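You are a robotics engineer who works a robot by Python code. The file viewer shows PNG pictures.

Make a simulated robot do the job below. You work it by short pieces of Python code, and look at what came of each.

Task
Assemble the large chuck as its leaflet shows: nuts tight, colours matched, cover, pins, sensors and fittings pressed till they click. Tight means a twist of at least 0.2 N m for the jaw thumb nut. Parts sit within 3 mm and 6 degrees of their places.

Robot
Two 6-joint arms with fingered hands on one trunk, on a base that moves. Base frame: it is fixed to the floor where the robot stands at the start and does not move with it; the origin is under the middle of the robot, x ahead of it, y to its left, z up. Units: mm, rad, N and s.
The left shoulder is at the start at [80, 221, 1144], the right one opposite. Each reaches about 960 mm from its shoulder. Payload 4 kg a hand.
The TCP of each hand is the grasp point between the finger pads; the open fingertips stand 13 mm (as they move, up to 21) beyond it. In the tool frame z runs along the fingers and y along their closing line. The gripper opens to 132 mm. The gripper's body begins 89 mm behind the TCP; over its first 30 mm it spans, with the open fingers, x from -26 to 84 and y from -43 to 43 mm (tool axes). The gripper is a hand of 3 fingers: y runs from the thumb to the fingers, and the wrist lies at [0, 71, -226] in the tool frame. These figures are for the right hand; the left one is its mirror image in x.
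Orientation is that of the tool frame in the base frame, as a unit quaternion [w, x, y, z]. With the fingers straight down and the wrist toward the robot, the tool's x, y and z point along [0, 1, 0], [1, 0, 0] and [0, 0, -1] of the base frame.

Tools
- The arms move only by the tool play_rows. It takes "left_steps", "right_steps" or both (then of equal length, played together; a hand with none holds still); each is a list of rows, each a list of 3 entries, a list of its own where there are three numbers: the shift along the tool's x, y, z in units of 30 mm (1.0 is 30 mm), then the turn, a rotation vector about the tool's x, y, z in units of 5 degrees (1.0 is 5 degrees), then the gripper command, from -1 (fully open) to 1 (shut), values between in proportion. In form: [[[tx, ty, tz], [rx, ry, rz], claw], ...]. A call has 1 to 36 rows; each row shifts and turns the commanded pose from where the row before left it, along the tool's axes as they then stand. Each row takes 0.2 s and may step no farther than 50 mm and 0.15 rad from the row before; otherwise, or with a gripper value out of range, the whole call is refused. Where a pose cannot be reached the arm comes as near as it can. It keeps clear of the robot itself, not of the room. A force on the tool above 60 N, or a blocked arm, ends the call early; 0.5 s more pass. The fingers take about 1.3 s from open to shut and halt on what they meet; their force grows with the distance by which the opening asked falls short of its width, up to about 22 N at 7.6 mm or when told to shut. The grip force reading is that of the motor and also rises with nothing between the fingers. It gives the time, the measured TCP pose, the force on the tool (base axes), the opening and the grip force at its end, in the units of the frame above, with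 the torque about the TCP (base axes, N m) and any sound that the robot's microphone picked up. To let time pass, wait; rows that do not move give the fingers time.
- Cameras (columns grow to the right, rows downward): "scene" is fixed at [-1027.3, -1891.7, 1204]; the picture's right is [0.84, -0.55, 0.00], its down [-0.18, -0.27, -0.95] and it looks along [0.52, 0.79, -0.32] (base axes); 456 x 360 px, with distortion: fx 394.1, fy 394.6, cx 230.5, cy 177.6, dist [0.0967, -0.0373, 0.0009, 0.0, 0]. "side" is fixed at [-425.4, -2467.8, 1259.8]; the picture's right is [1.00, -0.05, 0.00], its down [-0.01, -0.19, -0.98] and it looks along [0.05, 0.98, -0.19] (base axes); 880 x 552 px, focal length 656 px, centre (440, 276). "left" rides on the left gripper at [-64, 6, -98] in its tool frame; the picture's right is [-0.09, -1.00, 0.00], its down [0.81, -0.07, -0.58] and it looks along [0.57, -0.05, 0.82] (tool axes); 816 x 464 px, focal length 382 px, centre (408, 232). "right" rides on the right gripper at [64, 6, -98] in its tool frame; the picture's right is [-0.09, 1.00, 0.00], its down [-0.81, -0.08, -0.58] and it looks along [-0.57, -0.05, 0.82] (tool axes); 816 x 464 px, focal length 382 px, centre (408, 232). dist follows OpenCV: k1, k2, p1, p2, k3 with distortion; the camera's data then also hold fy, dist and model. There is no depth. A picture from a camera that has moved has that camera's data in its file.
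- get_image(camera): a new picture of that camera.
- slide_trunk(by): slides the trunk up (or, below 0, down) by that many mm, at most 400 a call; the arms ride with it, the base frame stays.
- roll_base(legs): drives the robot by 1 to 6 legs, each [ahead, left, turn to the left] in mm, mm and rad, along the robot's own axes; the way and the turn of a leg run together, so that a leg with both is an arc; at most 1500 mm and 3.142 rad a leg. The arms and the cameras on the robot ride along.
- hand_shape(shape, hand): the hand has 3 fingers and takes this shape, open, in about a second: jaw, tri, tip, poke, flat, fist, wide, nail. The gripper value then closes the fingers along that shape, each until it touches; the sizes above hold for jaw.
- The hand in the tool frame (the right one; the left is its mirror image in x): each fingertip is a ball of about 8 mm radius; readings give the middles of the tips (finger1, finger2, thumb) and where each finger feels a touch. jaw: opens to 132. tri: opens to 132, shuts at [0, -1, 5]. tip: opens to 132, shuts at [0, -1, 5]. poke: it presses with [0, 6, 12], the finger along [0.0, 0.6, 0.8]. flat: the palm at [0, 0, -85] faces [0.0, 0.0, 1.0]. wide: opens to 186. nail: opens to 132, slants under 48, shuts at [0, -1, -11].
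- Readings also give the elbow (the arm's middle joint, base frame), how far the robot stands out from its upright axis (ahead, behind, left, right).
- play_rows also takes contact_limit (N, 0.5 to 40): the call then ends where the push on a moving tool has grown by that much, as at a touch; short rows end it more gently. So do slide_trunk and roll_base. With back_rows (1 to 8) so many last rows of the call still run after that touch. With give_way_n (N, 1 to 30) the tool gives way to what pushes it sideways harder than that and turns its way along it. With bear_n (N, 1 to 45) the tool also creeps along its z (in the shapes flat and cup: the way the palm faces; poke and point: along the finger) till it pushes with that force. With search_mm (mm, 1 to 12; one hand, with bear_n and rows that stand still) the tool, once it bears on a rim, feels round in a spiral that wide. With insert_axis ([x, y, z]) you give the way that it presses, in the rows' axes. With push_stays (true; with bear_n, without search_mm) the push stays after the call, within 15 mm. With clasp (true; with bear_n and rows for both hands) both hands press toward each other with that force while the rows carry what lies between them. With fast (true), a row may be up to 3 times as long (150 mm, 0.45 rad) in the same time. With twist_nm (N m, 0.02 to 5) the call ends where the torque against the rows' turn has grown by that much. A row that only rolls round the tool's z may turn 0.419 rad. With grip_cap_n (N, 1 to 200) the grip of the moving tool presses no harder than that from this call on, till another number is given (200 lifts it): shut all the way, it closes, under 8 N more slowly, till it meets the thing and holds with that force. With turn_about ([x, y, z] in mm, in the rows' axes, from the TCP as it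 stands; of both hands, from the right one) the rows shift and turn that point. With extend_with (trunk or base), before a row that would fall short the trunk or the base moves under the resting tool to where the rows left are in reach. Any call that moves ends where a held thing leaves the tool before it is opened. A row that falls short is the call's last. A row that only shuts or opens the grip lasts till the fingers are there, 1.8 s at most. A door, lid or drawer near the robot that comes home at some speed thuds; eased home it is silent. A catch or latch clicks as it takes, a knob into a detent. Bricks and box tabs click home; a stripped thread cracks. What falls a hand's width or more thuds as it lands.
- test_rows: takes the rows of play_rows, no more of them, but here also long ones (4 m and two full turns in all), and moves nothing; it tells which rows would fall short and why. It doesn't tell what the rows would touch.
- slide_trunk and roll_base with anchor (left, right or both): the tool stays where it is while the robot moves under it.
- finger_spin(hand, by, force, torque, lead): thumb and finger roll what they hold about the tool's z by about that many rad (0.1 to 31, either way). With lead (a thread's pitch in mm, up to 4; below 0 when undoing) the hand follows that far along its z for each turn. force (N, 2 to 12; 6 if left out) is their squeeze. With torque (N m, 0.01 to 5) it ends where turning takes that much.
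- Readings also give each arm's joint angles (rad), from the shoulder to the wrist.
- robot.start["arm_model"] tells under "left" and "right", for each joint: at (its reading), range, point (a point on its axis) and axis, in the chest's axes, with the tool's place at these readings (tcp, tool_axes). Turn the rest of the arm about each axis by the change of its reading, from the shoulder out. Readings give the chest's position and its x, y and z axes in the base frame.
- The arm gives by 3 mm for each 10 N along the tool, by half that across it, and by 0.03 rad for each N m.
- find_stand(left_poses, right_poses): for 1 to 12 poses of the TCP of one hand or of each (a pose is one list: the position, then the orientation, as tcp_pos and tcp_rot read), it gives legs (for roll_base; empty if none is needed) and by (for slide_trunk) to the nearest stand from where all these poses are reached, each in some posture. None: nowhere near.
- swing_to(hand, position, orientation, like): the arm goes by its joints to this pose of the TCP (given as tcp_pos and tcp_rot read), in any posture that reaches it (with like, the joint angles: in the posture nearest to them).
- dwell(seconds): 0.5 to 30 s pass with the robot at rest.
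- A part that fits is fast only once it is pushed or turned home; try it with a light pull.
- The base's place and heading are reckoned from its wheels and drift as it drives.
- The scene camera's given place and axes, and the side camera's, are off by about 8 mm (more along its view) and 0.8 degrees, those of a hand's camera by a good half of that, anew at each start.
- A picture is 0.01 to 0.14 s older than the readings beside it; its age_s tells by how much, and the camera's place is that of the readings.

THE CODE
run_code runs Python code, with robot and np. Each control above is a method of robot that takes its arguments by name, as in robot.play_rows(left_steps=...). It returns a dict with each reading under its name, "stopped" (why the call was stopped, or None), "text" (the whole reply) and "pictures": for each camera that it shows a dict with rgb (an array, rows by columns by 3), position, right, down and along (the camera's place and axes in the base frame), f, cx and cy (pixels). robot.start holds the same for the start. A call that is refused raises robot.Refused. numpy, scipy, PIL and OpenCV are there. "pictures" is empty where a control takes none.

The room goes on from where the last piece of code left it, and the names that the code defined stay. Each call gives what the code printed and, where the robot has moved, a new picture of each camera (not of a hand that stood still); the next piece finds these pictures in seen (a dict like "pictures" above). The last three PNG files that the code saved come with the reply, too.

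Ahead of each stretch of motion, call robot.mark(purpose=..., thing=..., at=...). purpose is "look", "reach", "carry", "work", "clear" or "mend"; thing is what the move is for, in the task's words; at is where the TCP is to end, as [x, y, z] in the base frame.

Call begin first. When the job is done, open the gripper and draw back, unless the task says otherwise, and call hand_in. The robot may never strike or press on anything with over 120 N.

Request:
begin()

```text
The code runs in /workdir/runs/start0.
time_s: 0.0
left_tcp_pos: [282.2, 427.4, 613.7]
left_tcp_rot: [-0.004, 0.685, 0.685, 0.247]
left_wrist_force: [0.9, -0.5, -1.0]
left_ft_torque: [-0.01, 0.03, 0.01]
left_finger_gap: 131.9
left_finger_force: 0.1
left_shape: jaw
left_fingertips: [[-11.6, 74.4, 4.7], [12.5, 74.5, 5.1], [0.4, -74.9, 4.2]]
left_joint angles: [0.579, -0.4, 0.0, 2.234, -0.494, -1.93, -0.607]
left_elbow: [-11.7, 159.5, 780.2]
right_tcp_pos: [246.8, -234.0, 1203.0]
right_tcp_rot: [0.0, 0.707, 0.707, 0.0]
right_wrist_force: [0.4, 0.7, -0.3]
right_ft_torque: [0.03, -0.01, 0.04]
right_finger_gap: 132.0
right_finger_force: 0.1
right_shape: jaw
right_fingertips: [[11.2, 73.8, 5.0], [-12.0, 74.0, 5.2], [0.6, -74.9, 4.2]]
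right_joint angles: [0.054, 1.393, 0.0, 2.278, 0.037, 1.916, -0.03]
right_elbow: [455.2, -239.5, 1115.7]
trunk travel left (down, up): [-396.0, 444.0]
robot x, y, heading: [-0.4, -0.2, 0.005]
stands out: [529.0, 290.0, 447.0, 296.0]
chest position: [2.7, 0.6, 1143.6]
chest axes: [[1.0, 0.0, -0.0018], [0.0, 1.0, 0.0], [0.0018, 0.0, 1.0]]
at 0 s; pictures: scene, right, left, side
```

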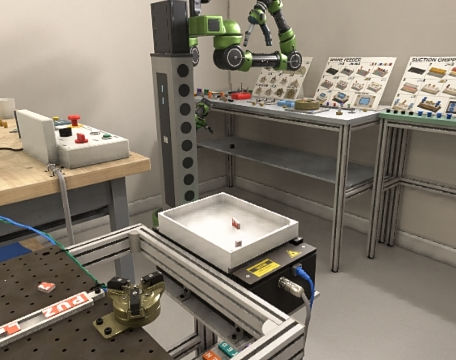

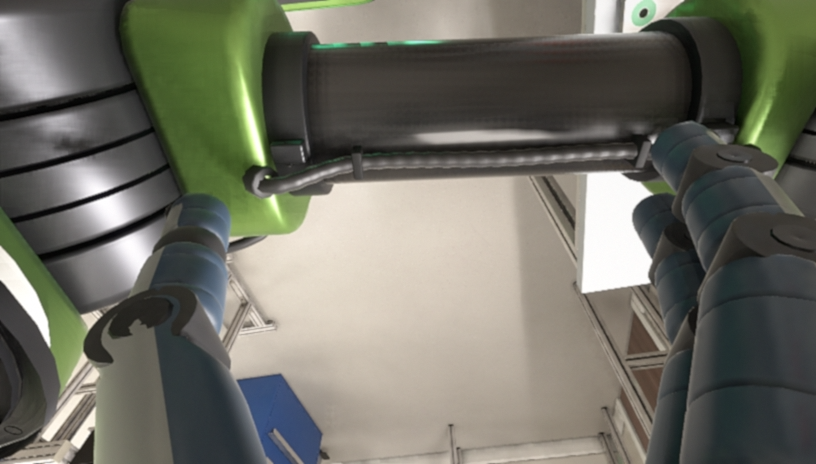

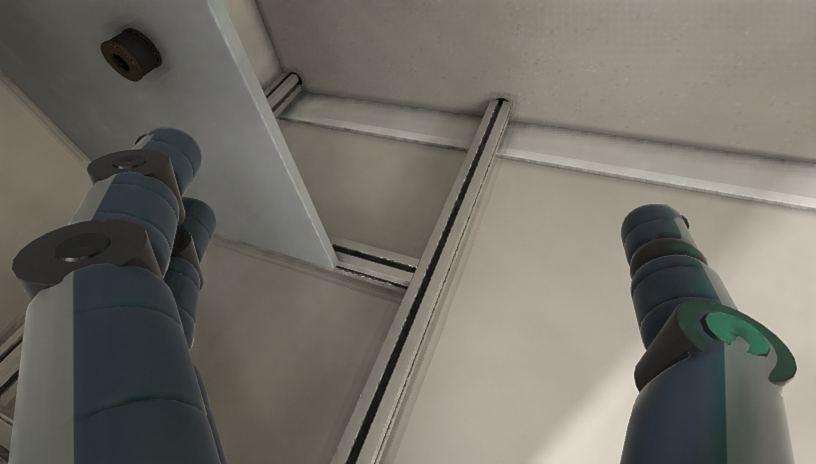

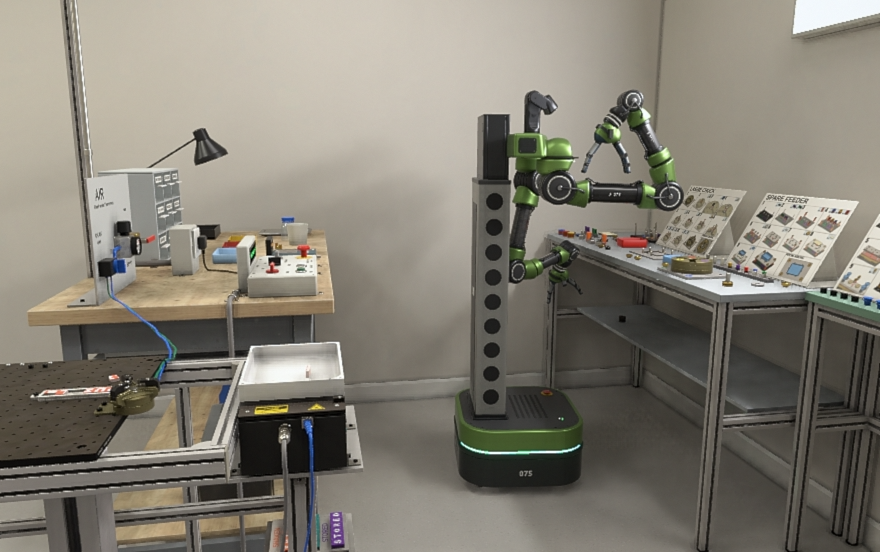

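```python
from PIL import Image
import json
s=robot.start
print(s.keys())
print(json.dumps(s['arm_model'],default=str))
for k,v in s['pictures'].items():
    print(k,{a:(b if a!='rgb' else b.shape) for a,b in v.items()})
im=Image.fromarray(s['pictures']['side']['rgb']).crop((530,160,880,340)).resize((1750,900),Image.LANCZOS);im.save('a.png')
im=Image.fromarray(s['pictures']['scene']['rgb']).crop((180,30,456,150)).resize((1656,720),Image.LANCZOS);im.save('b.png')
```

```text
dict_keys(['stopped', 'text', 'time_s', 'left_tcp_pos', 'left_tcp_rot', 'left_wrist_force', 'left_ft_torque', 'left_finger_gap', 'left_finger_force', 'left_shape', 'left_fingertips', 'left_joint angles', 'left_elbow', 'right_tcp_pos', 'right_tcp_rot', 'right_wrist_force', 'right_ft_torque', 'right_finger_gap', 'right_finger_force', 'right_shape', 'right_fingertips', 'right_joint angles', 'right_elbow', 'trunk travel left (down, up)', 'robot x, y, heading', 'stands out', 'chest position', 'chest axes', 'pictures', 'arm_model'])
{"left": {"at": [0.57875, -0.39951, 0.0, 2.23315, -0.4941, -1.93033, -0.60807], "range": [[-1.8675, 1.8675], [-1.15192, 2.16421], [0.0, 0.0], [0.03491, 2.56563], [-2.86234, 2.86234], [-2.00713, 2.00713], [-3.00197, 3.00197]], "point": [[77.8, 220.8, 103.9], [78.0, 220.8, 0.3], [41.5, 196.9, -103.4], [-14.2, 160.1, -360.1], [82.5, 223.3, -368.1], [270.4, 346.2, -307.4], [246.1, 367.4, -369.5]], "axis": [[-0.0018, 0.0, 1.0], [0.547, -0.8371, 0.001], [0.0, 0.0, 0.0], [0.547, -0.8371, 0.001], [-0.8079, -0.5283, -0.2612], [0.5855, -0.6696, -0.457], [0.3465, -0.3029, 0.8878]], "slides": [false, false, false, false, false, false, false], "tcp": [279.8, 428.1, -529.0], "tool_axes": [[-0.062, 0.937, 0.3439], [0.9397, -0.0613, 0.3364], [0.3363, 0.344, -0.8767]]}, "right": {"at": [0.05445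, 1.39295, 0.0, 2.27696, 0.037, 1.91637, -0.02915], "range": [[-1.8675, 1.8675], [-1.15192, 2.16421], [0.0, 0.0], [0.03491, 2.56563], [-2.86234, 2.86234], [-2.00713, 2.00713], [-3.00197, 3.00197]], "point": [[77.8, -220.9, 103.9], [78.0, -220.8, 0.3], [188.6, -226.9, -19.4], [453.3, -241.3, -28.1], [430.7, -240.1, 85.5], [313.3, -233.7, 286.2], [268.4, -233.7, 232.4]], "axis": [[0.0018, 0.0, -1.0], [-0.0543, -0.9985, -0.0001], [0.0, 0.0, 0.0], [-0.0543, -0.9985, -0.0001], [-0.5049, 0.0274, 0.8628], [-0.0224, -0.9996, 0.0186], [-0.6409, 0.0001, -0.7676]], "slides": [false, false, false, false, false, false, false], "tcp": [243.1, -233.7, 60.4], "tool_axes": [[0.0, 1.0, 0.0], [1.0, 0.0, 0.0025], [0.0025, 0.0, -1.0]]}}
scene {'position': array([-1027.3, -1891.7,  1204. ]), 'right': array([ 0.8351, -0.5501,  0.    ]), 'down': array([-0.178 , -0.2703, -0.9462]), 'along': array([ 0.5205,  0.7902, -0.3237]), 'f': 394.1, 'cx': 230.5, 'cy': 177.6, 'fy': 394.6, 'dist': array([ 0.0967, -0.0373,  0.0009,  0.    ,  0.    ]), 'model': 'radial', 'age_s': 0.055, 'rgb': (360, 456, 3)}
right {'position': array([ 253.2, -169.5, 1300.7]), 'right': array([ 9.956e-01, -9.330e-02, -9.000e-04]), 'down': array([-0.0761, -0.8156,  0.5737]), 'along': array([-0.0542, -0.5711, -0.819 ]), 'f': 381.7, 'cx': 408.0, 'cy': 232.0, 'age_s': 0.044, 'rgb': (464, 816, 3)}
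left {'position': array([259.5, 335.5, 679.8]), 'right': array([-0.9308, -0.0247, -0.3646]), 'down': array([-0.3131,  0.5688,  0.7605]), 'along': array([ 0.1886,  0.8221, -0.5373]), 'f': 381.7, 'cx': 408.0, 'cy': 232.0, 'age_s': 0.043, 'rgb': (464, 816, 3)}
side {'position': array([ -425.4, -2467.8,  1259.8]), 'right': array([ 0.9988, -0.0499,  0.    ]), 'down': array([-0.0097, -0.194 , -0.981 ]), 'along': array([ 0.0489,  0.9797, -0.1942]), 'f': 655.8, 'cx': 440.0, 'cy': 276.0, 'age_s': 0.041, 'rgb': (552, 880, 3)}
at 0 s; pictures: a.png, b.png
```

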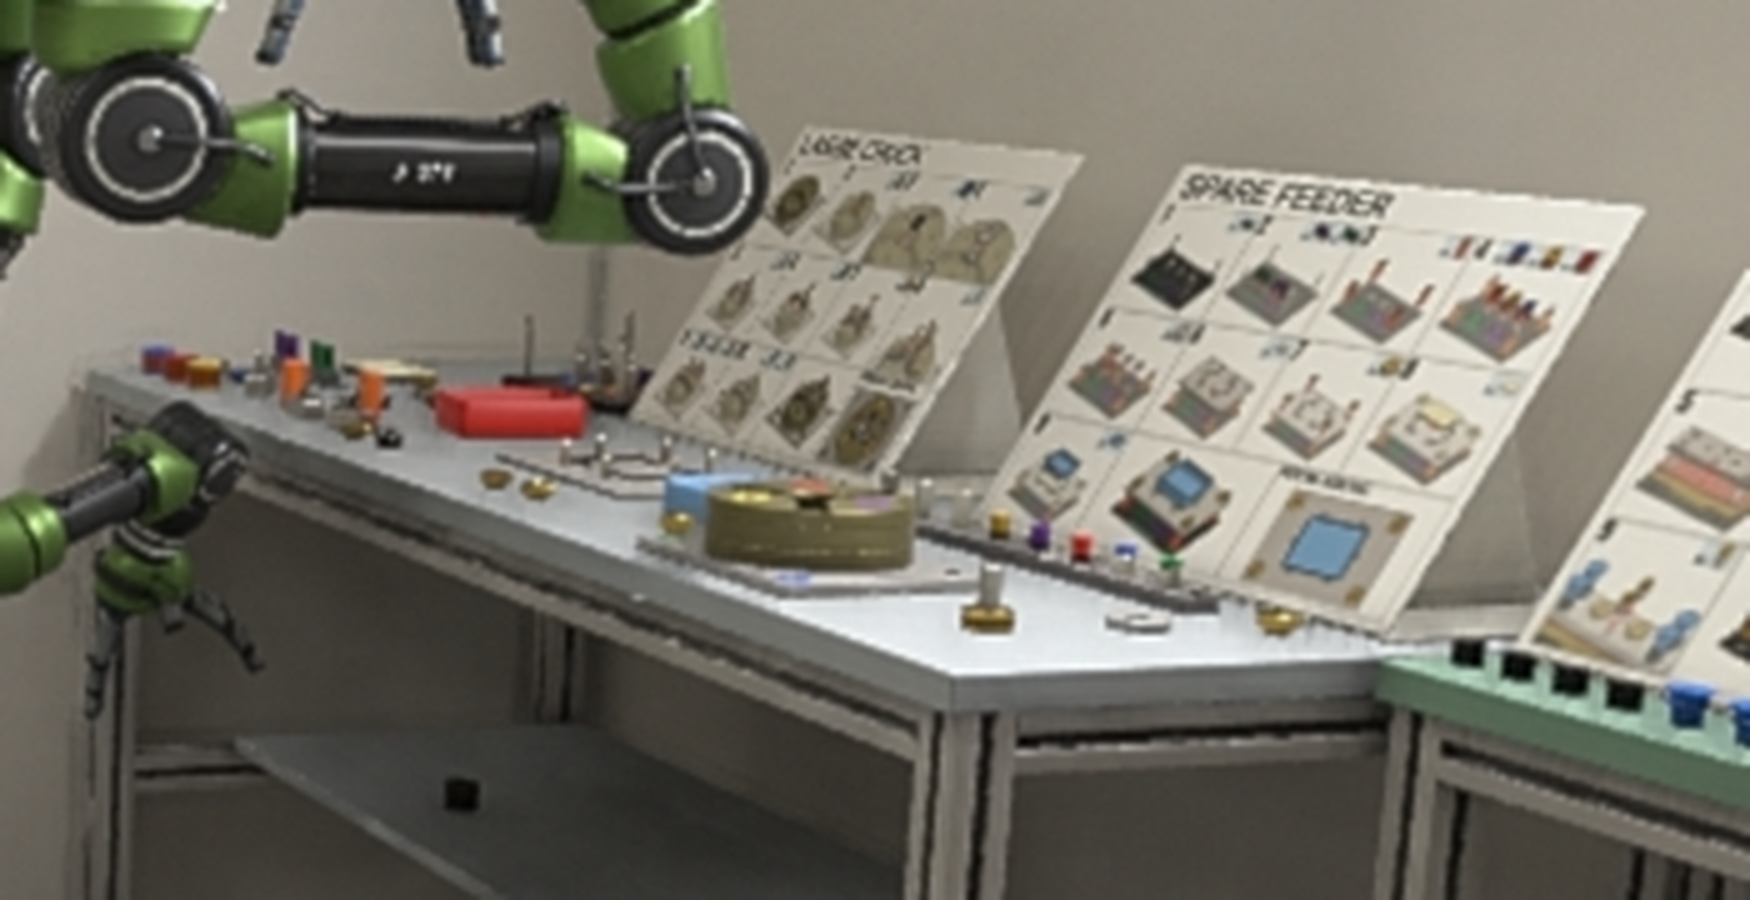

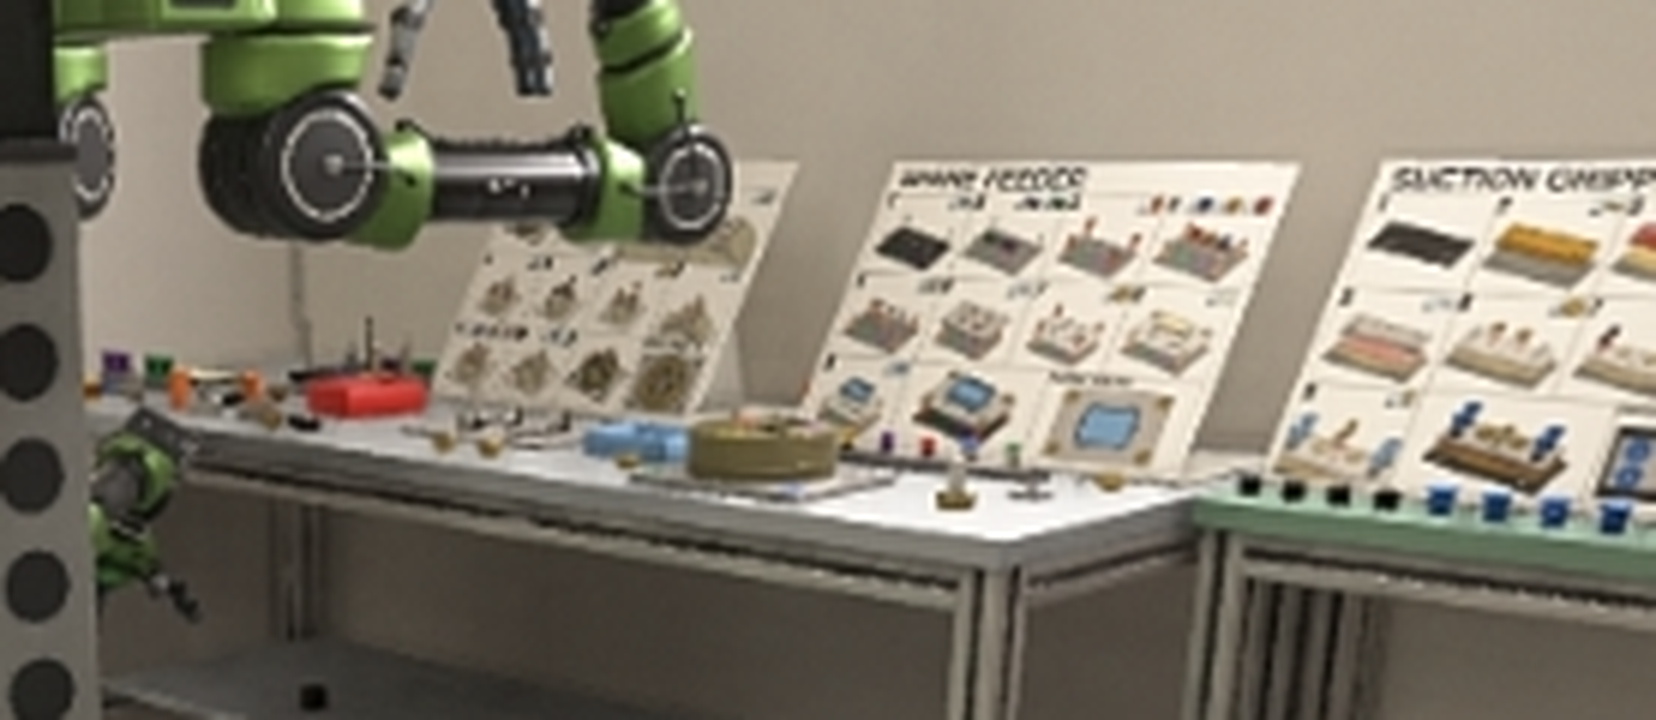

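```python
import cv2
from scipy.spatial.transform import Rotation as Rot
np.set_printoptions(precision=3,suppress=True,linewidth=160)
def ray(p,u,v):
    fy=p.get('fy',p['f'])
    if 'dist' in p:
        K=np.array([[p['f'],0,p['cx']],[0,fy,p['cy']],[0,0,1.]])
        x,y=cv2.undistortPoints(np.array([[[u,v]]],float),K,np.array(p['dist']))[0,0]
    else:
        x,y=(u-p['cx'])/p['f'],(v-p['cy'])/fy
    d=np.array(p['right'])*x+np.array(p['down'])*y+np.array(p['along'])
    return np.array(p['position'],float),d/np.linalg.norm(d)
def tri(*obs):
    A=np.zeros((3,3));b=np.zeros(3);rs=[]
    for p,u,v in obs:
        o,d=ray(p,u,v);M=np.eye(3)-np.outer(d,d);A+=M;b+=M@o;rs.append((o,M))
    X=np.linalg.solve(A,b)
    return X,[round(float(np.linalg.norm(M@(X-o))),1) for o,M in rs]
def onz(p,u,v,z):
    o,d=ray(p,u,v);return o+d*(z-o[2])/d[2]
def proj(p,X):
    d=np.array(X,float)-np.array(p['position'])
    z=d@np.array(p['along']);x=d@np.array(p['right'])/z;y=d@np.array(p['down'])/z
    if 'dist' in p:
        k=p['dist'];r2=x*x+y*y;f=1+k[0]*r2+k[1]*r2*r2
        x,y=x*f,y*f
    return np.stack([p['cx']+p['f']*x,p['cy']+p.get('fy',p['f'])*y],-1)
P0=robot.start['pictures']
def t2(a,b): return tri((P0['side'],530+a[0]/5,160+a[1]/5),(P0['scene'],180+b[0]/6,30+b[1]/6))
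for n,a,b in [('corner',(955,680),(1000,540)),('chuck top',(810,495),(765,428)),('redbin',(512,400),(368,385)),('leafTR',(1085,155),(797,162)),('leafBR',(880,480),(690,420)),('leafBL',(630,420),(425,400)),('spareTL',(1183,165),(897,162)),('spareTR',(1645,207),(1300,162)),('knob',(988,618),(955,497)),('purple',(287,345),(117,365)),('nut shelf',(462,795),(313,697))]:
    print(n,*t2(a,b))
for n,a in [('farcorner',(85,370)),('back',(1380,645))]:
    print(n,onz(P0['side'],530+a[0]/5,160+a[1]/5,860))
```

```text
corner [ 514.805 -588.08   828.599] [10.9, 10.9]
chuck top [ 564.512 -259.543  881.343] [7.4, 7.4]
redbin [588.914 422.711 851.03 ] [6.9, 6.9]
leafTR [ 920.016   84.457 1095.528] [10.1, 10.1]
leafBR [764.051  60.309 837.222] [7.5, 7.5]
leafBL [729.105 500.762 817.809] [4.5, 4.5]
spareTL [ 919.436  -60.562 1098.281] [10.6, 10.6]
spareTR [ 979.992 -485.19  1103.221] [12.2, 12.2]
knob [ 592.697 -468.497  840.222] [10.3, 10.3]
purple [509.92  884.7   839.162] [2.1, 2.1]
nut shelf [618.464 582.952 438.464] [6.0, 6.0]
farcorner [221.244 526.701 860.   ]
back [ 708.87  -693.783  860.   ]
at 0 s; pictures: none, as the robot has not moved
```

```python
from scipy.optimize import least_squares
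AM=robot.start['arm_model']
last=dict(robot.start)
def q2R(q): return Rot.from_quat([q[1],q[2],q[3],q[0]]).as_matrix()
def R2q(R):
    q=Rot.from_matrix(R).as_quat();return [float(q[3]),float(q[0]),float(q[1]),float(q[2])]
def fkc(h,q,pts=False):
    m=AM[h];R=np.eye(3);t=np.zeros(3);P=[]
    for i in range(7):
        p=np.array(m['point'][i]);P.append(R@p+t)
        if i==2: continue
        a=np.array(m['axis'][i]);a=a/np.linalg.norm(a)
        Ri=Rot.from_rotvec(a*(q[i]-m['at'][i])).as_matrix()
        t=R@(p-Ri@p)+t;R=R@Ri
    T=np.array(m['tool_axes']).T
    U,_,Vt=np.linalg.svd(T);T=U@Vt
    if pts: return R@np.array(m['tcp'])+t,R@T,np.array(P)
    return R@np.array(m['tcp'])+t,R@T
def chest(): return np.array(last['chest position']),np.array(last['chest axes']).T
def fk(h,q,ch=None):
    c,C=ch or chest();p,R,P=fkc(h,q,True);return C@p+c,C@R,P@C.T+c
IDX=[0,1,3,4,5,6]
def ik(h,p,R,q0=None,ch=None):
    c,C=ch or chest();pc=C.T@(np.array(p)-c);Rc=C.T@R
    rg=np.array(AM[h]['range'])[IDX]
    q0=np.array(q0 if q0 is not None else last[h+'_joint angles'],float)
    def f(x):
        q=np.zeros(7);q[IDX]=x;a,b=fkc(h,q)
        return np.r_[a-pc,200*Rot.from_matrix(b@Rc.T).as_rotvec()]
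    r=least_squares(f,np.clip(q0[IDX],rg[:,0]+1e-3,rg[:,1]-1e-3),bounds=(rg[:,0],rg[:,1]),max_nfev=60)
    q=np.zeros(7);q[IDX]=r.x
    return q,float(np.linalg.norm(r.fun)),float(np.min(np.minimum(r.x-rg[:,0],rg[:,1]-r.x)))
def ikall(h,p,R,ch=None):
    out=[]
    for q4,q5,q6 in [(0,1,0),(0,-1,0),(2,1,2),(-2,1,-2),(2,-1,-2),(-2,-1,2),(0,1,2.5),(0,1,-2.5),(2,1,-2),(-2,1,2)]:
        q,e,m=ik(h,p,R,[0,0.3,0,1.5,q4,q5,q6],ch)
        if e<1 and not any(np.abs(q-o[0]).max()<0.05 for o in out): out.append((q,m))
    return out
for h in ('left','right'):
    print(fk(h,last[h+'_joint angles'])[:2],q2R(last[h+'_tcp_rot']))
def down(yaw):
    # fingers down; yaw = heading (deg) of tool y
    a=np.radians(yaw);y=np.array([np.cos(a),np.sin(a),0]);z=np.array([0,0,-1.]);return np.c_[np.cross(y,z),y,z]
CAM={}
for h in ('left','right'):
    p=P0[h];R=q2R(last[h+'_tcp_rot']);t=np.array(last[h+'_tcp_pos'])
    CAM[h]=(R.T@(p['position']-t),R.T@np.c_[p['right'],p['down'],p['along']]);print(CAM[h])
for zc in (1300,1450):
  ch=(np.array([2.7,0,zc]),np.eye(3))
  for yaw in range(0,360,45):
    print(zc,yaw,[(q.round(2).tolist(),round(m,2)) for q,m in ikall('right',[565,-260,890],down(yaw),ch)])
```

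```text
(array([281.468, 428.801, 614.337]), array([[-0.063,  0.94 ,  0.335],
       [ 0.937, -0.061,  0.345],
       [ 0.345,  0.336, -0.877]])) [[-0.061  0.941  0.333]
 [ 0.937 -0.061  0.344]
 [ 0.344  0.333 -0.878]]
(array([ 245.736, -232.941, 1203.378]), array([[-0.001,  1.   ,  0.001],
       [ 1.   ,  0.001,  0.   ],
       [ 0.   ,  0.001, -1.   ]])) [[ 0.  1.  0.]
 [ 1.  0.  0.]
 [ 0.  0. -1.]]
(array([-61.98 ,   6.266, -97.208]), array([[-0.092,  0.814,  0.574],
       [-0.996, -0.076, -0.052],
       [ 0.002, -0.576,  0.817]]))
(array([ 64.5,   6.4, -97.7]), array([[-0.093, -0.816, -0.571],
       [ 0.996, -0.076, -0.054],
       [ 0.001, -0.574,  0.819]]))
1300 0 []
1300 45 []
1300 90 []
1300 135 [([-0.03, 0.26, 0.0, 1.93, 2.66, 1.65, 0.63], 0.21), ([-0.03, 0.26, 0.0, 1.93, -0.49, -1.65, -2.51], 0.35)]
1300 180 []
1300 225 [([0.2, 0.28, 0.0, 1.9, -2.57, 1.72, -0.76], 0.29), ([0.2, 0.28, 0.0, 1.9, 0.57, -1.72, 2.38], 0.29)]
1300 270 []
1300 315 []
1450 0 []
1450 45 []
1450 90 [([-0.07, 0.28, 0.0, 1.44, 2.43, 1.73, 1.52], 0.28), ([-0.07, 0.28, 0.0, 1.44, -0.71, -1.73, -1.62], 0.28)]
1450 135 [([-0.03, 0.14, 0.0, 1.63, 2.63, 1.29, 0.83], 0.23), ([-0.03, 0.14, 0.0, 1.63, -0.51, -1.29, -2.31], 0.69)]
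1450 180 []
1450 225 [([0.2, 0.17, 0.0, 1.6, -2.56, 1.37, -0.99], 0.3), ([0.2, 0.17, 0.0, 1.6, 0.58, -1.37, 2.15], 0.64)]
1450 270 [([0.22, 0.31, 0.0, 1.39, -2.44, 1.82, -1.65], 0.19), ([0.22, 0.31, 0.0, 1.39, 0.7, -1.82, 1.49], 0.19)]
1450 315 []
at 0 s; pictures: none, as the robot has not moved
```

```python
def tilt(R,axis,deg): return Rot.from_rotvec(np.array(axis,float)/np.linalg.norm(axis)*np.radians(deg)).as_matrix()@R
def cam2tcp(h,c,R): return np.array(c,float)-R@CAM[h][0]
RL=tilt(tilt(down(270),[0,1,0],-24),[0,0,1],5)
pL=cam2tcp('left',[575,265,1116],RL);print(pL,RL@CAM['left'][1])
RR=down(95);pR=cam2tcp('right',[410,-270,1130],RR);print(pR)
for zc in (1400,1470,1540):
    ch=(np.array([2.7,0,zc]),np.eye(3))
    for h,p,R in (('left',pL,RL),('right',pR,RR)):
        print(zc,h,[(q.round(2).tolist(),round(m,2)) for q,m in ikall(h,p,R,ch)])
    for p in ([565,-260,890],[650,-450,840],[550,0,840],[750,-200,840]):
        print('  ',p,[(y,round(ik('right',p,down(y),[0,0.2,0,1.5,-0.6,-1.4,-2],ch)[2],2)) for y in (60,75,90,105,120,135,150,165)])
```

```text
[ 670.247  279.623 1052.406] [[-0.17   0.5    0.849]
 [ 0.985  0.12   0.126]
 [-0.039  0.857 -0.513]]
[ 474.812 -270.754 1032.3  ]
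1400 left [([-0.04, 0.48, 0.0, 1.73, -0.77, -1.81, -1.64], 0.2), ([-0.04, 0.48, 0.0, 1.73, 2.37, 1.81, 1.51], 0.2)]
1400 right []
   [565, -260, 890] [(60, 0.0), (75, 0.03), (90, 0.17), (105, 0.32), (120, 0.47), (135, 0.6), (150, 0.36), (165, 0.07)]
   [650, -450, 840] [(60, 0.44), (75, 0.52), (90, 0.64), (105, 0.78), (120, 0.72), (135, 0.4), (150, 0.06), (165, 0.0)]
   [550, 0, 840] [(60, 0.0), (75, 0.0), (90, 0.05), (105, 0.18), (120, 0.32), (135, 0.47), (150, 0.61), (165, 0.7)]
   [750, -200, 840] [(60, 0.18), (75, 0.18), (90, 0.18), (105, 0.18), (120, 0.18), (135, 0.57), (150, 0.67), (165, 0.31)]
1470 left [([-0.04, 0.4, 0.0, 1.63, -0.75, -1.68, -1.51], 0.33), ([-0.04, 0.4, 0.0, 1.63, 2.39, 1.68, 1.63], 0.33)]
1470 right [([-0.05, 0.12, 0.0, 2.03, 2.36, 1.98, 1.15], 0.02), ([-0.05, 0.12, 0.0, 2.03, -0.78, -1.98, -1.99], 0.02)]
   [565, -260, 890] [(60, 0.05), (75, 0.18), (90, 0.32), (105, 0.47), (120, 0.63), (135, 0.72), (150, 0.43), (165, 0.1)]
   [650, -450, 840] [(60, 0.18), (75, 0.18), (90, 0.41), (105, 0.63), (120, 0.76), (135, 0.51), (150, 0.1), (165, 0.0)]
   [550, 0, 840] [(60, 0.12), (75, 0.16), (90, 0.24), (105, 0.35), (120, 0.48), (135, 0.63), (150, 0.78), (165, 0.81)]
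   [750, -200, 840] [(60, 0.18), (75, 0.18), (90, 0.18), (105, 0.18), (120, 0.18), (135, 0.18), (150, 0.18), (165, 0.18)]
1540 left [([-0.04, 0.35, 0.0, 1.49, -0.74, -1.54, -1.39], 0.46), ([-0.04, 0.35, 0.0, 1.49, 2.4, 1.54, 1.75], 0.46)]
1540 right [([-0.05, 0.05, 0.0, 1.9, 2.41, 1.83, 1.3], 0.17), ([-0.05, 0.05, 0.0, 1.9, -0.73, -1.83, -1.84], 0.17)]
   [565, -260, 890] [(60, 0.24), (75, 0.35), (90, 0.49), (105, 0.64), (120, 0.8), (135, 0.84), (150, 0.52), (165, 0.15)]
   [650, -450, 840] [(60, 0.18), (75, 0.18), (90, 0.18), (105, 0.18), (120, 0.18), (135, 0.18), (150, 0.18), (165, 0.0)]
   [550, 0, 840] [(60, 0.18), (75, 0.18), (90, 0.18), (105, 0.42), (120, 0.63), (135, 0.78), (150, 0.89), (165, 0.97)]
   [750, -200, 840] [(60, 0.18), (75, 0.18), (90, 0.18), (105, 0.18), (120, 0.18), (135, 0.18), (150, 0.18), (165, 0.18)]
at 0 s; pictures: none, as the robot has not moved
```

```python
def upd(r,show=True):
    for k,v in r.items():
        if k not in('pictures',): last[k]=v
    if show:
        print('t',r.get('time_s'),'stopped:',r.get('stopped'))
    return r
robot.mark(purpose='reach',thing='large chuck on the bench',at=[247,-234,1533])
r=upd(robot.slide_trunk(by=330));print(r['text'])
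RR=down(108);pR=cam2tcp('right',[420,-300,1130],RR)
for h,p,R,q0 in (('left',pL,RL,[0,0.4,0,1.6,-0.75,-1.7,-1.5]),('right',pR,RR,[0,0.1,0,2,-0.7,-1.8,-2])):
    q,e,m=ik(h,p,R,q0);print(h,p,q,e,m)
    qa=np.array(last[h+'_joint angles'])
    for s in np.linspace(0,1,9):
        a,b,P=fk(h,qa+(q-qa)*s);print('  ',a.round(),P[3].round(),P[5].round())
```

```text
t 3.5 stopped: the force on the tool passed its limit at 66 N (the readings are from after the stop); the commanded pose is now the measured one
time_s: 3.5
left_tcp_pos: [263.8, 423.0, 812.2]
left_tcp_rot: [-0.041, 0.706, 0.686, 0.169]
left_wrist_force: [-20.3, 6.3, -19.6]
left_ft_torque: [-0.27, 1.24, 0.38]
left_finger_gap: 129.8
left_finger_force: 0.1
left_shape: jaw
left_fingertips: [[-11.6, 73.4, 5.2], [12.0, 68.2, 7.1], [1.0, -74.1, 3.9]]
left_touch: [[-9.0, 81.0, -2.2], [14.8, 75.6, 4.8], -]
left_joint angles: [0.55, -0.34, 0.0, 2.126, -0.569, -2.046, -0.67]
left_elbow: [4.5, 171.6, 1001.3]
right_tcp_pos: [243.9, -234.0, 1431.8]
right_tcp_rot: [0.0, 0.707, 0.707, 0.0]
right_wrist_force: [0.1, 0.0, 0.6]
right_ft_torque: [0.0, 0.03, 0.01]
right_finger_gap: 132.0
right_finger_force: 0.1
right_shape: jaw
right_fingertips: [[11.2, 73.8, 5.0], [-12.0, 74.0, 5.2], [0.6, -74.9, 4.2]]
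right_joint angles: [0.058, 1.403, 0.0, 2.267, 0.038, 1.915, -0.031]
right_elbow: [454.0, -243.5, 1339.7]
trunk travel left (down, up): [-618.0, 222.0]
robot x, y, heading: [1.7, -0.8, 0.007]
stands out: [525.0, 290.0, 443.0, 296.0]
chest position: [-3.0, 1.4, 1365.9]
chest axes: [[1.0, 0.0012, 0.0016], [-0.0012, 1.0, -0.0006], [-0.0016, 0.0006, 1.0]]
stops so far: 1, the hardest at 66 N
stopped: the force on the tool passed its limit at 66 N (the readings are from after the stop); the commanded pose is now the measured one
the left hand was carried 18.0 mm aside
left [ 670.247  279.623 1052.406] [-0.043  0.54   0.     1.736 -0.785 -1.858 -1.687] 2.125904681051804e-13 0.1493180992607266
   [263. 424. 812.] [  -0.  175. 1000.] [ 291.  355. 1037.]
   [323. 430. 826.] [ 33. 200. 992.] [ 334.  356. 1050.]
   [383. 429. 845.] [ 69. 219. 989.] [ 377.  351. 1068.]
   [441. 420. 868.] [108. 233. 991.] [ 420.  340. 1090.]
   [497. 403. 897.] [149. 241. 997.] [ 461.  323. 1116.]
   [548. 380. 929.] [ 189.  243. 1008.] [ 499.  300. 1146.]
   [595. 352. 966.] [ 229.  238. 1023.] [ 533.  271. 1180.]
   [ 636.  318. 1008.] [ 267.  228. 1042.] [ 562.  238. 1218.]
   [ 670.  280. 1052.] [ 301.  213. 1065.] [ 585.  201. 1259.]
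right [ 483.321 -286.155 1032.3  ] [-0.005  0.249  0.     2.192 -0.76  -2.007 -2.381] 10.611164804708663 4.440892098500626e-16
   [ 240. -233. 1431.] [ 451. -241. 1342.] [ 310. -233. 1657.]
   [ 164. -181. 1487.] [ 444. -237. 1289.] [ 353. -233. 1621.]
   [ 175. -136. 1600.] [ 429. -234. 1236.] [ 390. -232. 1578.]
   [ 291. -120. 1695.] [ 407. -230. 1187.] [ 420. -231. 1531.]
   [ 473. -142. 1697.] [ 377. -227. 1141.] [ 443. -229. 1479.]
   [ 635. -195. 1578.] [ 342. -224. 1100.] [ 459. -226. 1424.]
   [ 700. -255. 1374.] [ 301. -222. 1065.] [ 466. -223. 1367.]
   [ 638. -293. 1165.] [ 255. -220. 1035.] [ 464. -220. 1309.]
   [ 485. -289. 1028.] [ 206. -219. 1013.] [ 454. -217. 1251.]
at 3 s; hardest force stop 66 N; pictures: scene, right, left, side
```

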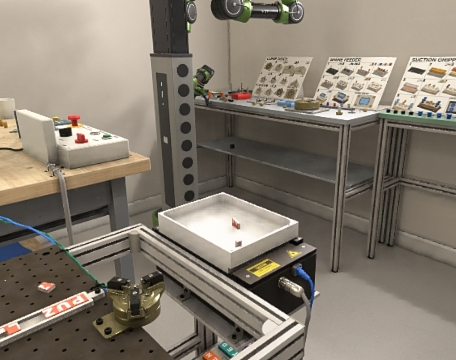

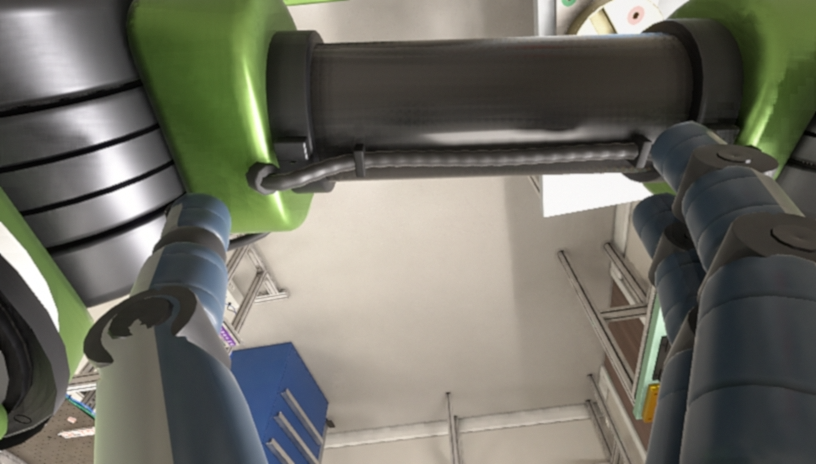

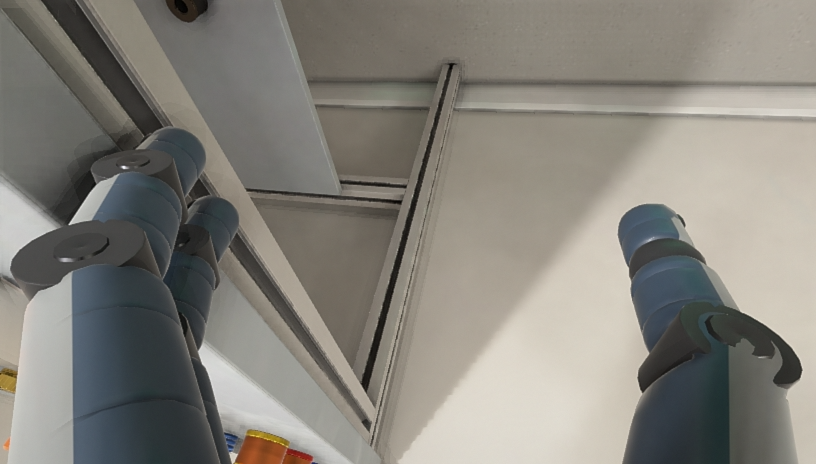

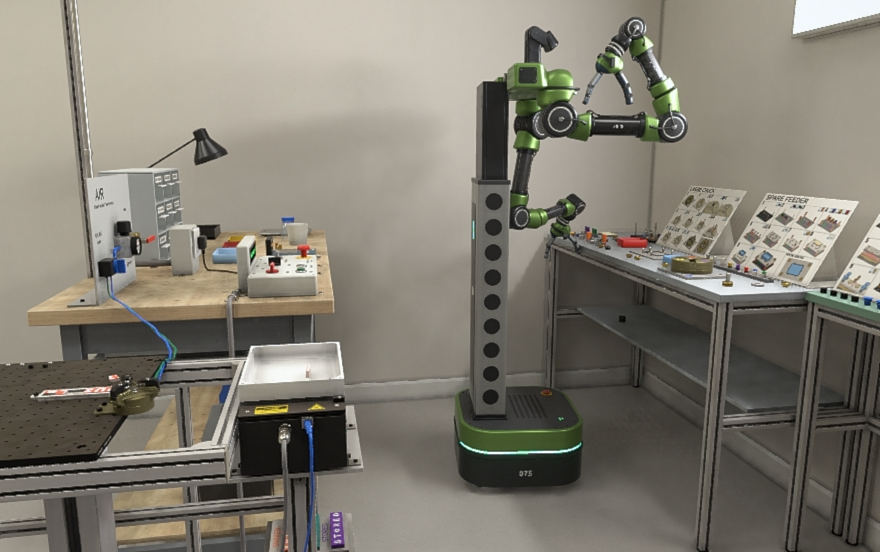

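```python
def pose(h): return np.array(last[h+'_tcp_pos'],float),q2R(last[h+'_tcp_rot'])
def mkrows(p0,R0,way,claw,step=40,astep=0.13):
    # way: list of (p,R[,claw[,step]]) ; straight segments
    rows=[];p=np.array(p0,float);R=R0.copy();c=claw
    for w in way:
        p1=np.array(w[0],float);R1=w[1] if w[1] is not None else R
        c1=w[2] if len(w)>2 and w[2] is not None else c
        st=w[3] if len(w)>3 else step
        rv=Rot.from_matrix(R.T@R1).as_rotvec()
        n=int(max(1,np.ceil(np.linalg.norm(p1-p)/st-1e-6),np.ceil(np.linalg.norm(rv)/astep)))
        d=(p1-p)/n;dR=Rot.from_rotvec(rv/n).as_matrix()
        for i in range(n):
            rows.append([(R.T@d/30).tolist(),(rv/n/np.radians(5)).tolist(),float(c1)])
            R=R@dR
        p=p1;c=c1
    return rows
p,R=pose('left')
rows=mkrows(p,R,[(p+[-15,0,-6],R,-1,10),(p+[-45,-5,-6],tilt(R,[0,1,0],-6),-1,20)],-1)
print(robot.test_rows(left_steps=rows)['text'])
print(R)
```

```text
left hand would fall short: row 3, 4 (row 3: the arm would meet the robot's body; short by 13.0 mm and 0.035 rad; the last pose is in reach with the trunk moved by 200.0 mm; with extend_with the robot looks for a place from which the rows are in reach)
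left fingertips at the last pose, as now bent (base frame): [[300.0, 403.0, 827.0], [295.0, 427.0, 831.0], [161.0, 424.0, 782.0]]
[[ 0.001  0.983  0.183]
 [ 0.955 -0.055  0.29 ]
 [ 0.295  0.174 -0.939]]
at 3 s; pictures: scene, side
```

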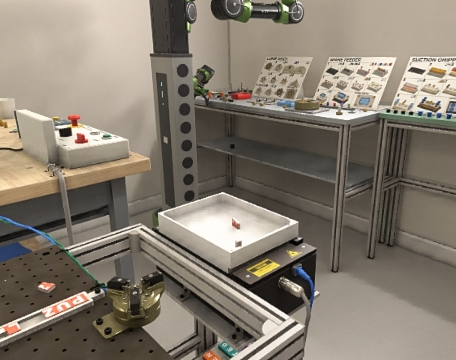

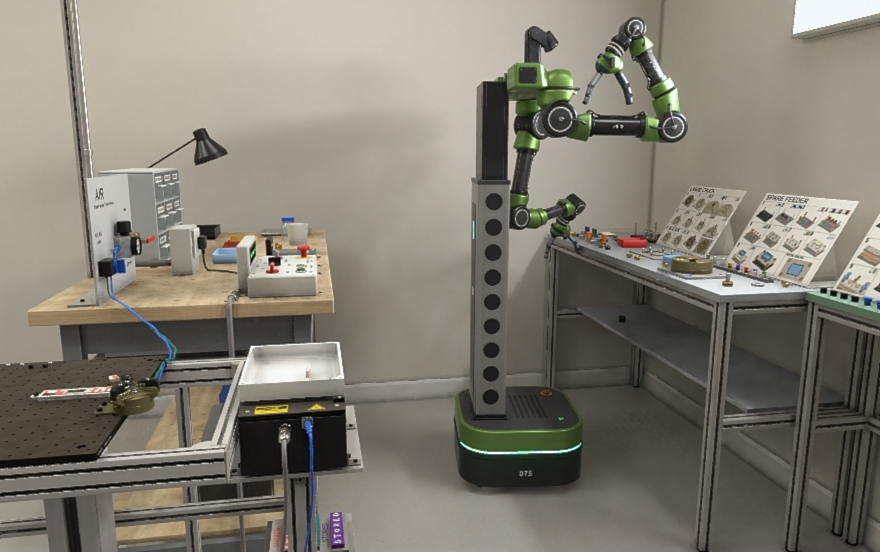

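```python
def play(h,rows,show=True,**kw):
    r=robot.play_rows(**{h+'_steps':rows},**kw);upd(r,False)
    if show: rep(r,h)
    return r
def rep(r,h):
    p,R=pose(h)
    print(f"t={r.get('time_s')} {h} pos",p,'yaw',round(np.degrees(np.arctan2(R[1,1],R[0,1])),1),'z',R[:,2],'F',r.get(h+'_wrist_force'),'T',r.get(h+'_ft_torque'),'gap',r.get(h+'_finger_gap'),'gf',r.get(h+'_finger_force'),'stopped:',r.get('stopped'))
    known=('time_s','left_','right_','trunk travel','robot x','stands out','chest ','stopped')
    for l in r['text'].split('\n'):
        if not l.startswith(known) or l.startswith(h+'_touch'): print('   |',l)
q=np.array(last['left_joint angles']);q1=q.copy();q1[0]+=0.22;q1[5]=-1.95
p1,R1,_=fk('left',q1);print(p1)
p,R=pose('left')
rows=mkrows(p,R,[(p+[-14,6,-3],R,-1,15),(p1+[-12,4,-8],R1,-1,20)],-1)
t=robot.test_rows(left_steps=rows)['text'];print(t)
if 'short' not in t:
    robot.mark(purpose='mend',thing='left hand off the bench edge',at=(p1+[-12,4,-8]).tolist())
    r=play('left',rows)
```

```text
[228.935 475.965 814.882]
every row is in reach
left fingertips at the last pose, as now bent (base frame): [[301.0, 477.0, 825.0], [292.0, 500.0, 830.0], [159.0, 475.0, 787.0]]
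t=5.5 left pos [228.6 480.  811.7] yaw 5.3 z [ 0.242  0.389 -0.889] F [0.0, -0.5, -0.2] T [0.03, -0.01, -0.03] gap 132.2 gf 0.0 stopped: None
   | left joints allow a turn about the tool's z of: [0.175, -0.524]
   | stops so far: 1, the hardest at 66 N
at 5 s; pictures: scene, right, left, side
```

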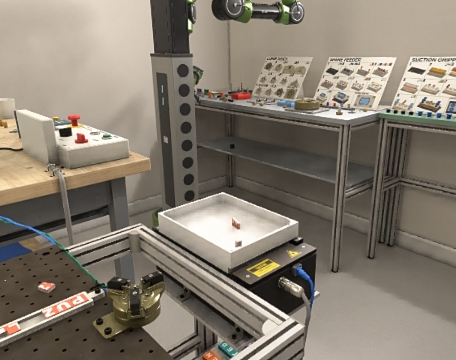

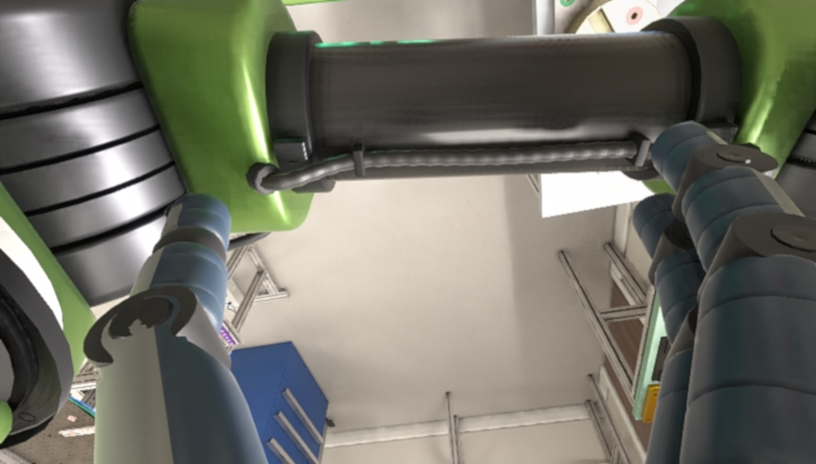

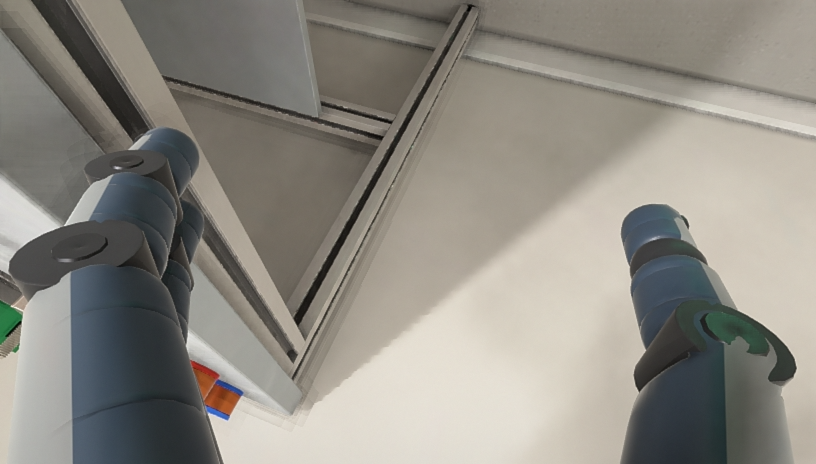

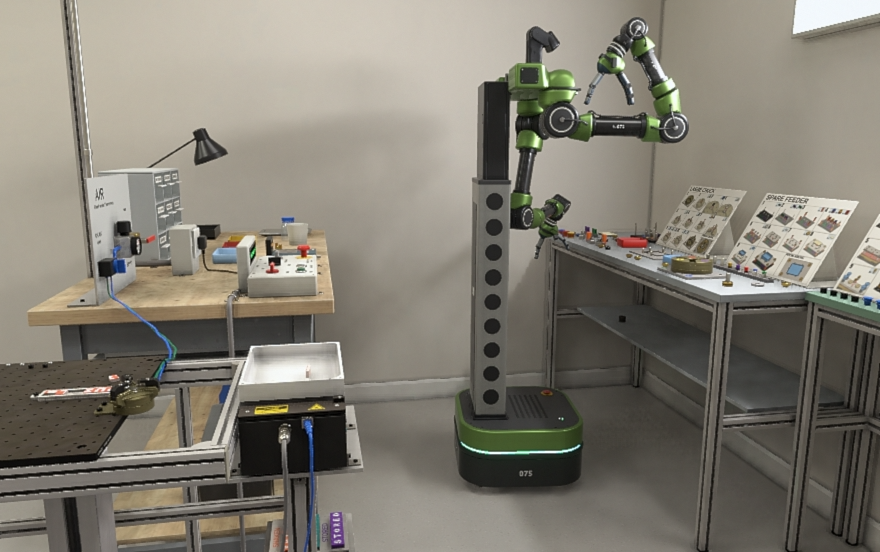

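```python
robot.mark(purpose='look',thing='large chuck leaflet',at=[670,280,1055])
r=upd(robot.slide_trunk(by=125,contact_limit=10));rep(r,'left');print(last['chest position'])
RL=tilt(tilt(down(270),[0,1,0],-24),[0,0,1],8)
pL=cam2tcp('left',[570,255,1116],RL)
p,R=pose('left')
Rm=R@Rot.from_rotvec(Rot.from_matrix(R.T@RL).as_rotvec()*0.35).as_matrix()
rows=mkrows(p,R,[(np.array([370,440,1030]),Rm),(pL,RL)],-1,step=35,astep=0.12)
t=robot.test_rows(left_steps=rows)['text'];print(len(rows),t)
if r['stopped'] is None and 'short' not in t:
    r=play('left',rows)
```

```text
t 13.8 stopped: None
t=13.8 left pos [228.4 479.3 936.7] yaw 5.4 z [ 0.241  0.39  -0.889] F [-0.5, 0.7, -1.1] T [0.0, 0.0, 0.0] gap 132.2 gf 0.0 stopped: None
   | stops so far: 1, the hardest at 66 N
[1.7, 0.2, 1490.7]
15 every row is in reach
left fingertips at the last pose, as now bent (base frame): [[666.0, 200.0, 1044.0], [687.0, 204.0, 1054.0], [655.0, 350.0, 1050.0]]
t=17.5 left pos [ 664.7  274.8 1052.2] yaw -81.9 z [ 0.398  0.056 -0.916] F [-0.4, 0.6, 0.1] T [0.0, -0.01, 0.0] gap 132.2 gf 0.1 stopped: None
   | left joints allow a turn about the tool's z of: [1.396, -0.524]
   | stops so far: 1, the hardest at 66 N
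at 17 s; pictures: scene, right, left, side
```

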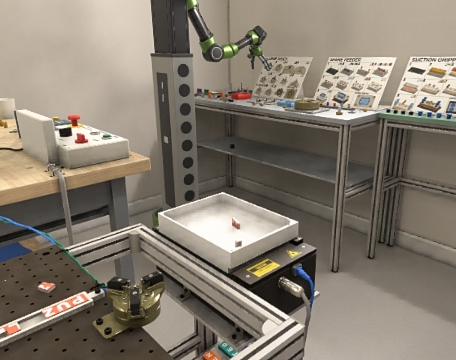

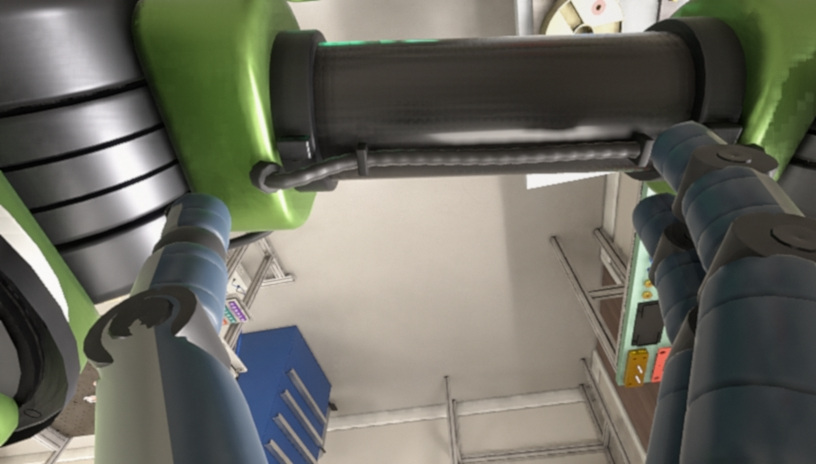

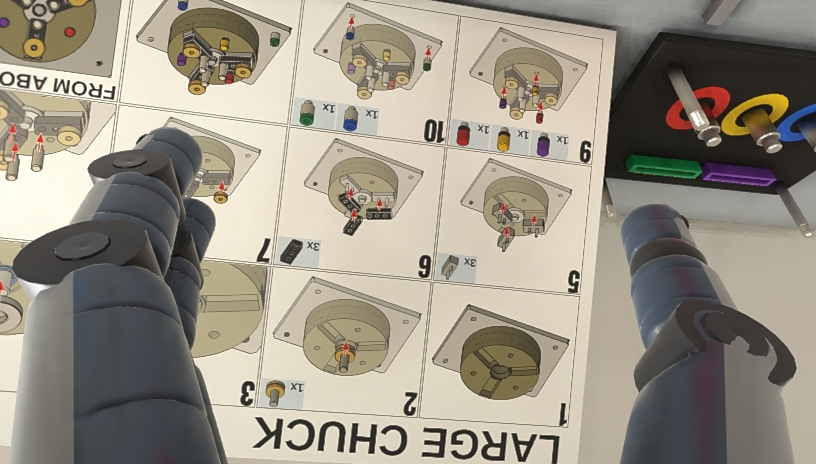

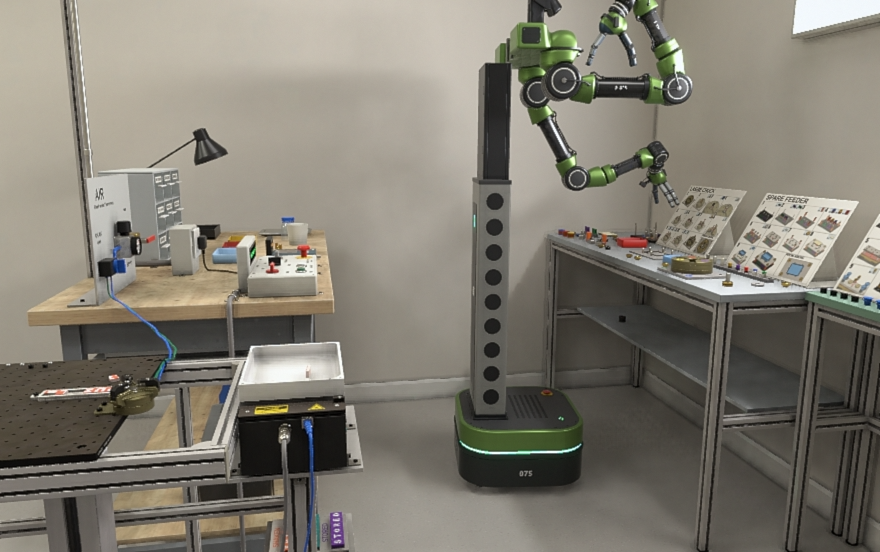

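```python
L1=seen['left']
def show(p,box=None,s=2,name='a.png',rot=False,grid=0):
    im=Image.fromarray(p['rgb'])
    if box is None: box=(0,0,im.size[0],im.size[1])
    im=im.crop(box).resize((int((box[2]-box[0])*s),int((box[3]-box[1])*s)),Image.BICUBIC)
    if grid:
        from PIL import ImageDraw
        d=ImageDraw.Draw(im)
        for u in range(-(-box[0]//grid)*grid,box[2],grid):
            x=(u-box[0]+0.5)*s;d.line([(x,0),(x,8)],fill=(255,0,0));d.text((x+2,8),str(u),fill=(255,0,0))
        for v in range(-(-box[1]//grid)*grid,box[3],grid):
            y=(v-box[1]+0.5)*s;d.line([(0,y),(8,y)],fill=(255,0,0));d.text((10,y-5),str(v),fill=(255,0,0))
    if rot: im=im.rotate(180)
    im.save(name)
def avg(cam,n=6):
    ps=[robot.get_image(camera=cam) for i in range(n)]
    ps=[p['pictures'][cam] if 'pictures' in p else p for p in ps]
    o=dict(ps[-1]);o['rgb']=np.mean([p['rgb'] for p in ps],0).round().astype(np.uint8);return o
L1=avg('left',4)
show(L1,(250,130,620,430),4.5,'a.png',True)
show(L1,(250,0,620,170),5,'b.png',True)
show(L1,(0,0,310,280),5,'c.png',True)
```

```text
at 17 s; pictures: a.png, b.png, c.png
```

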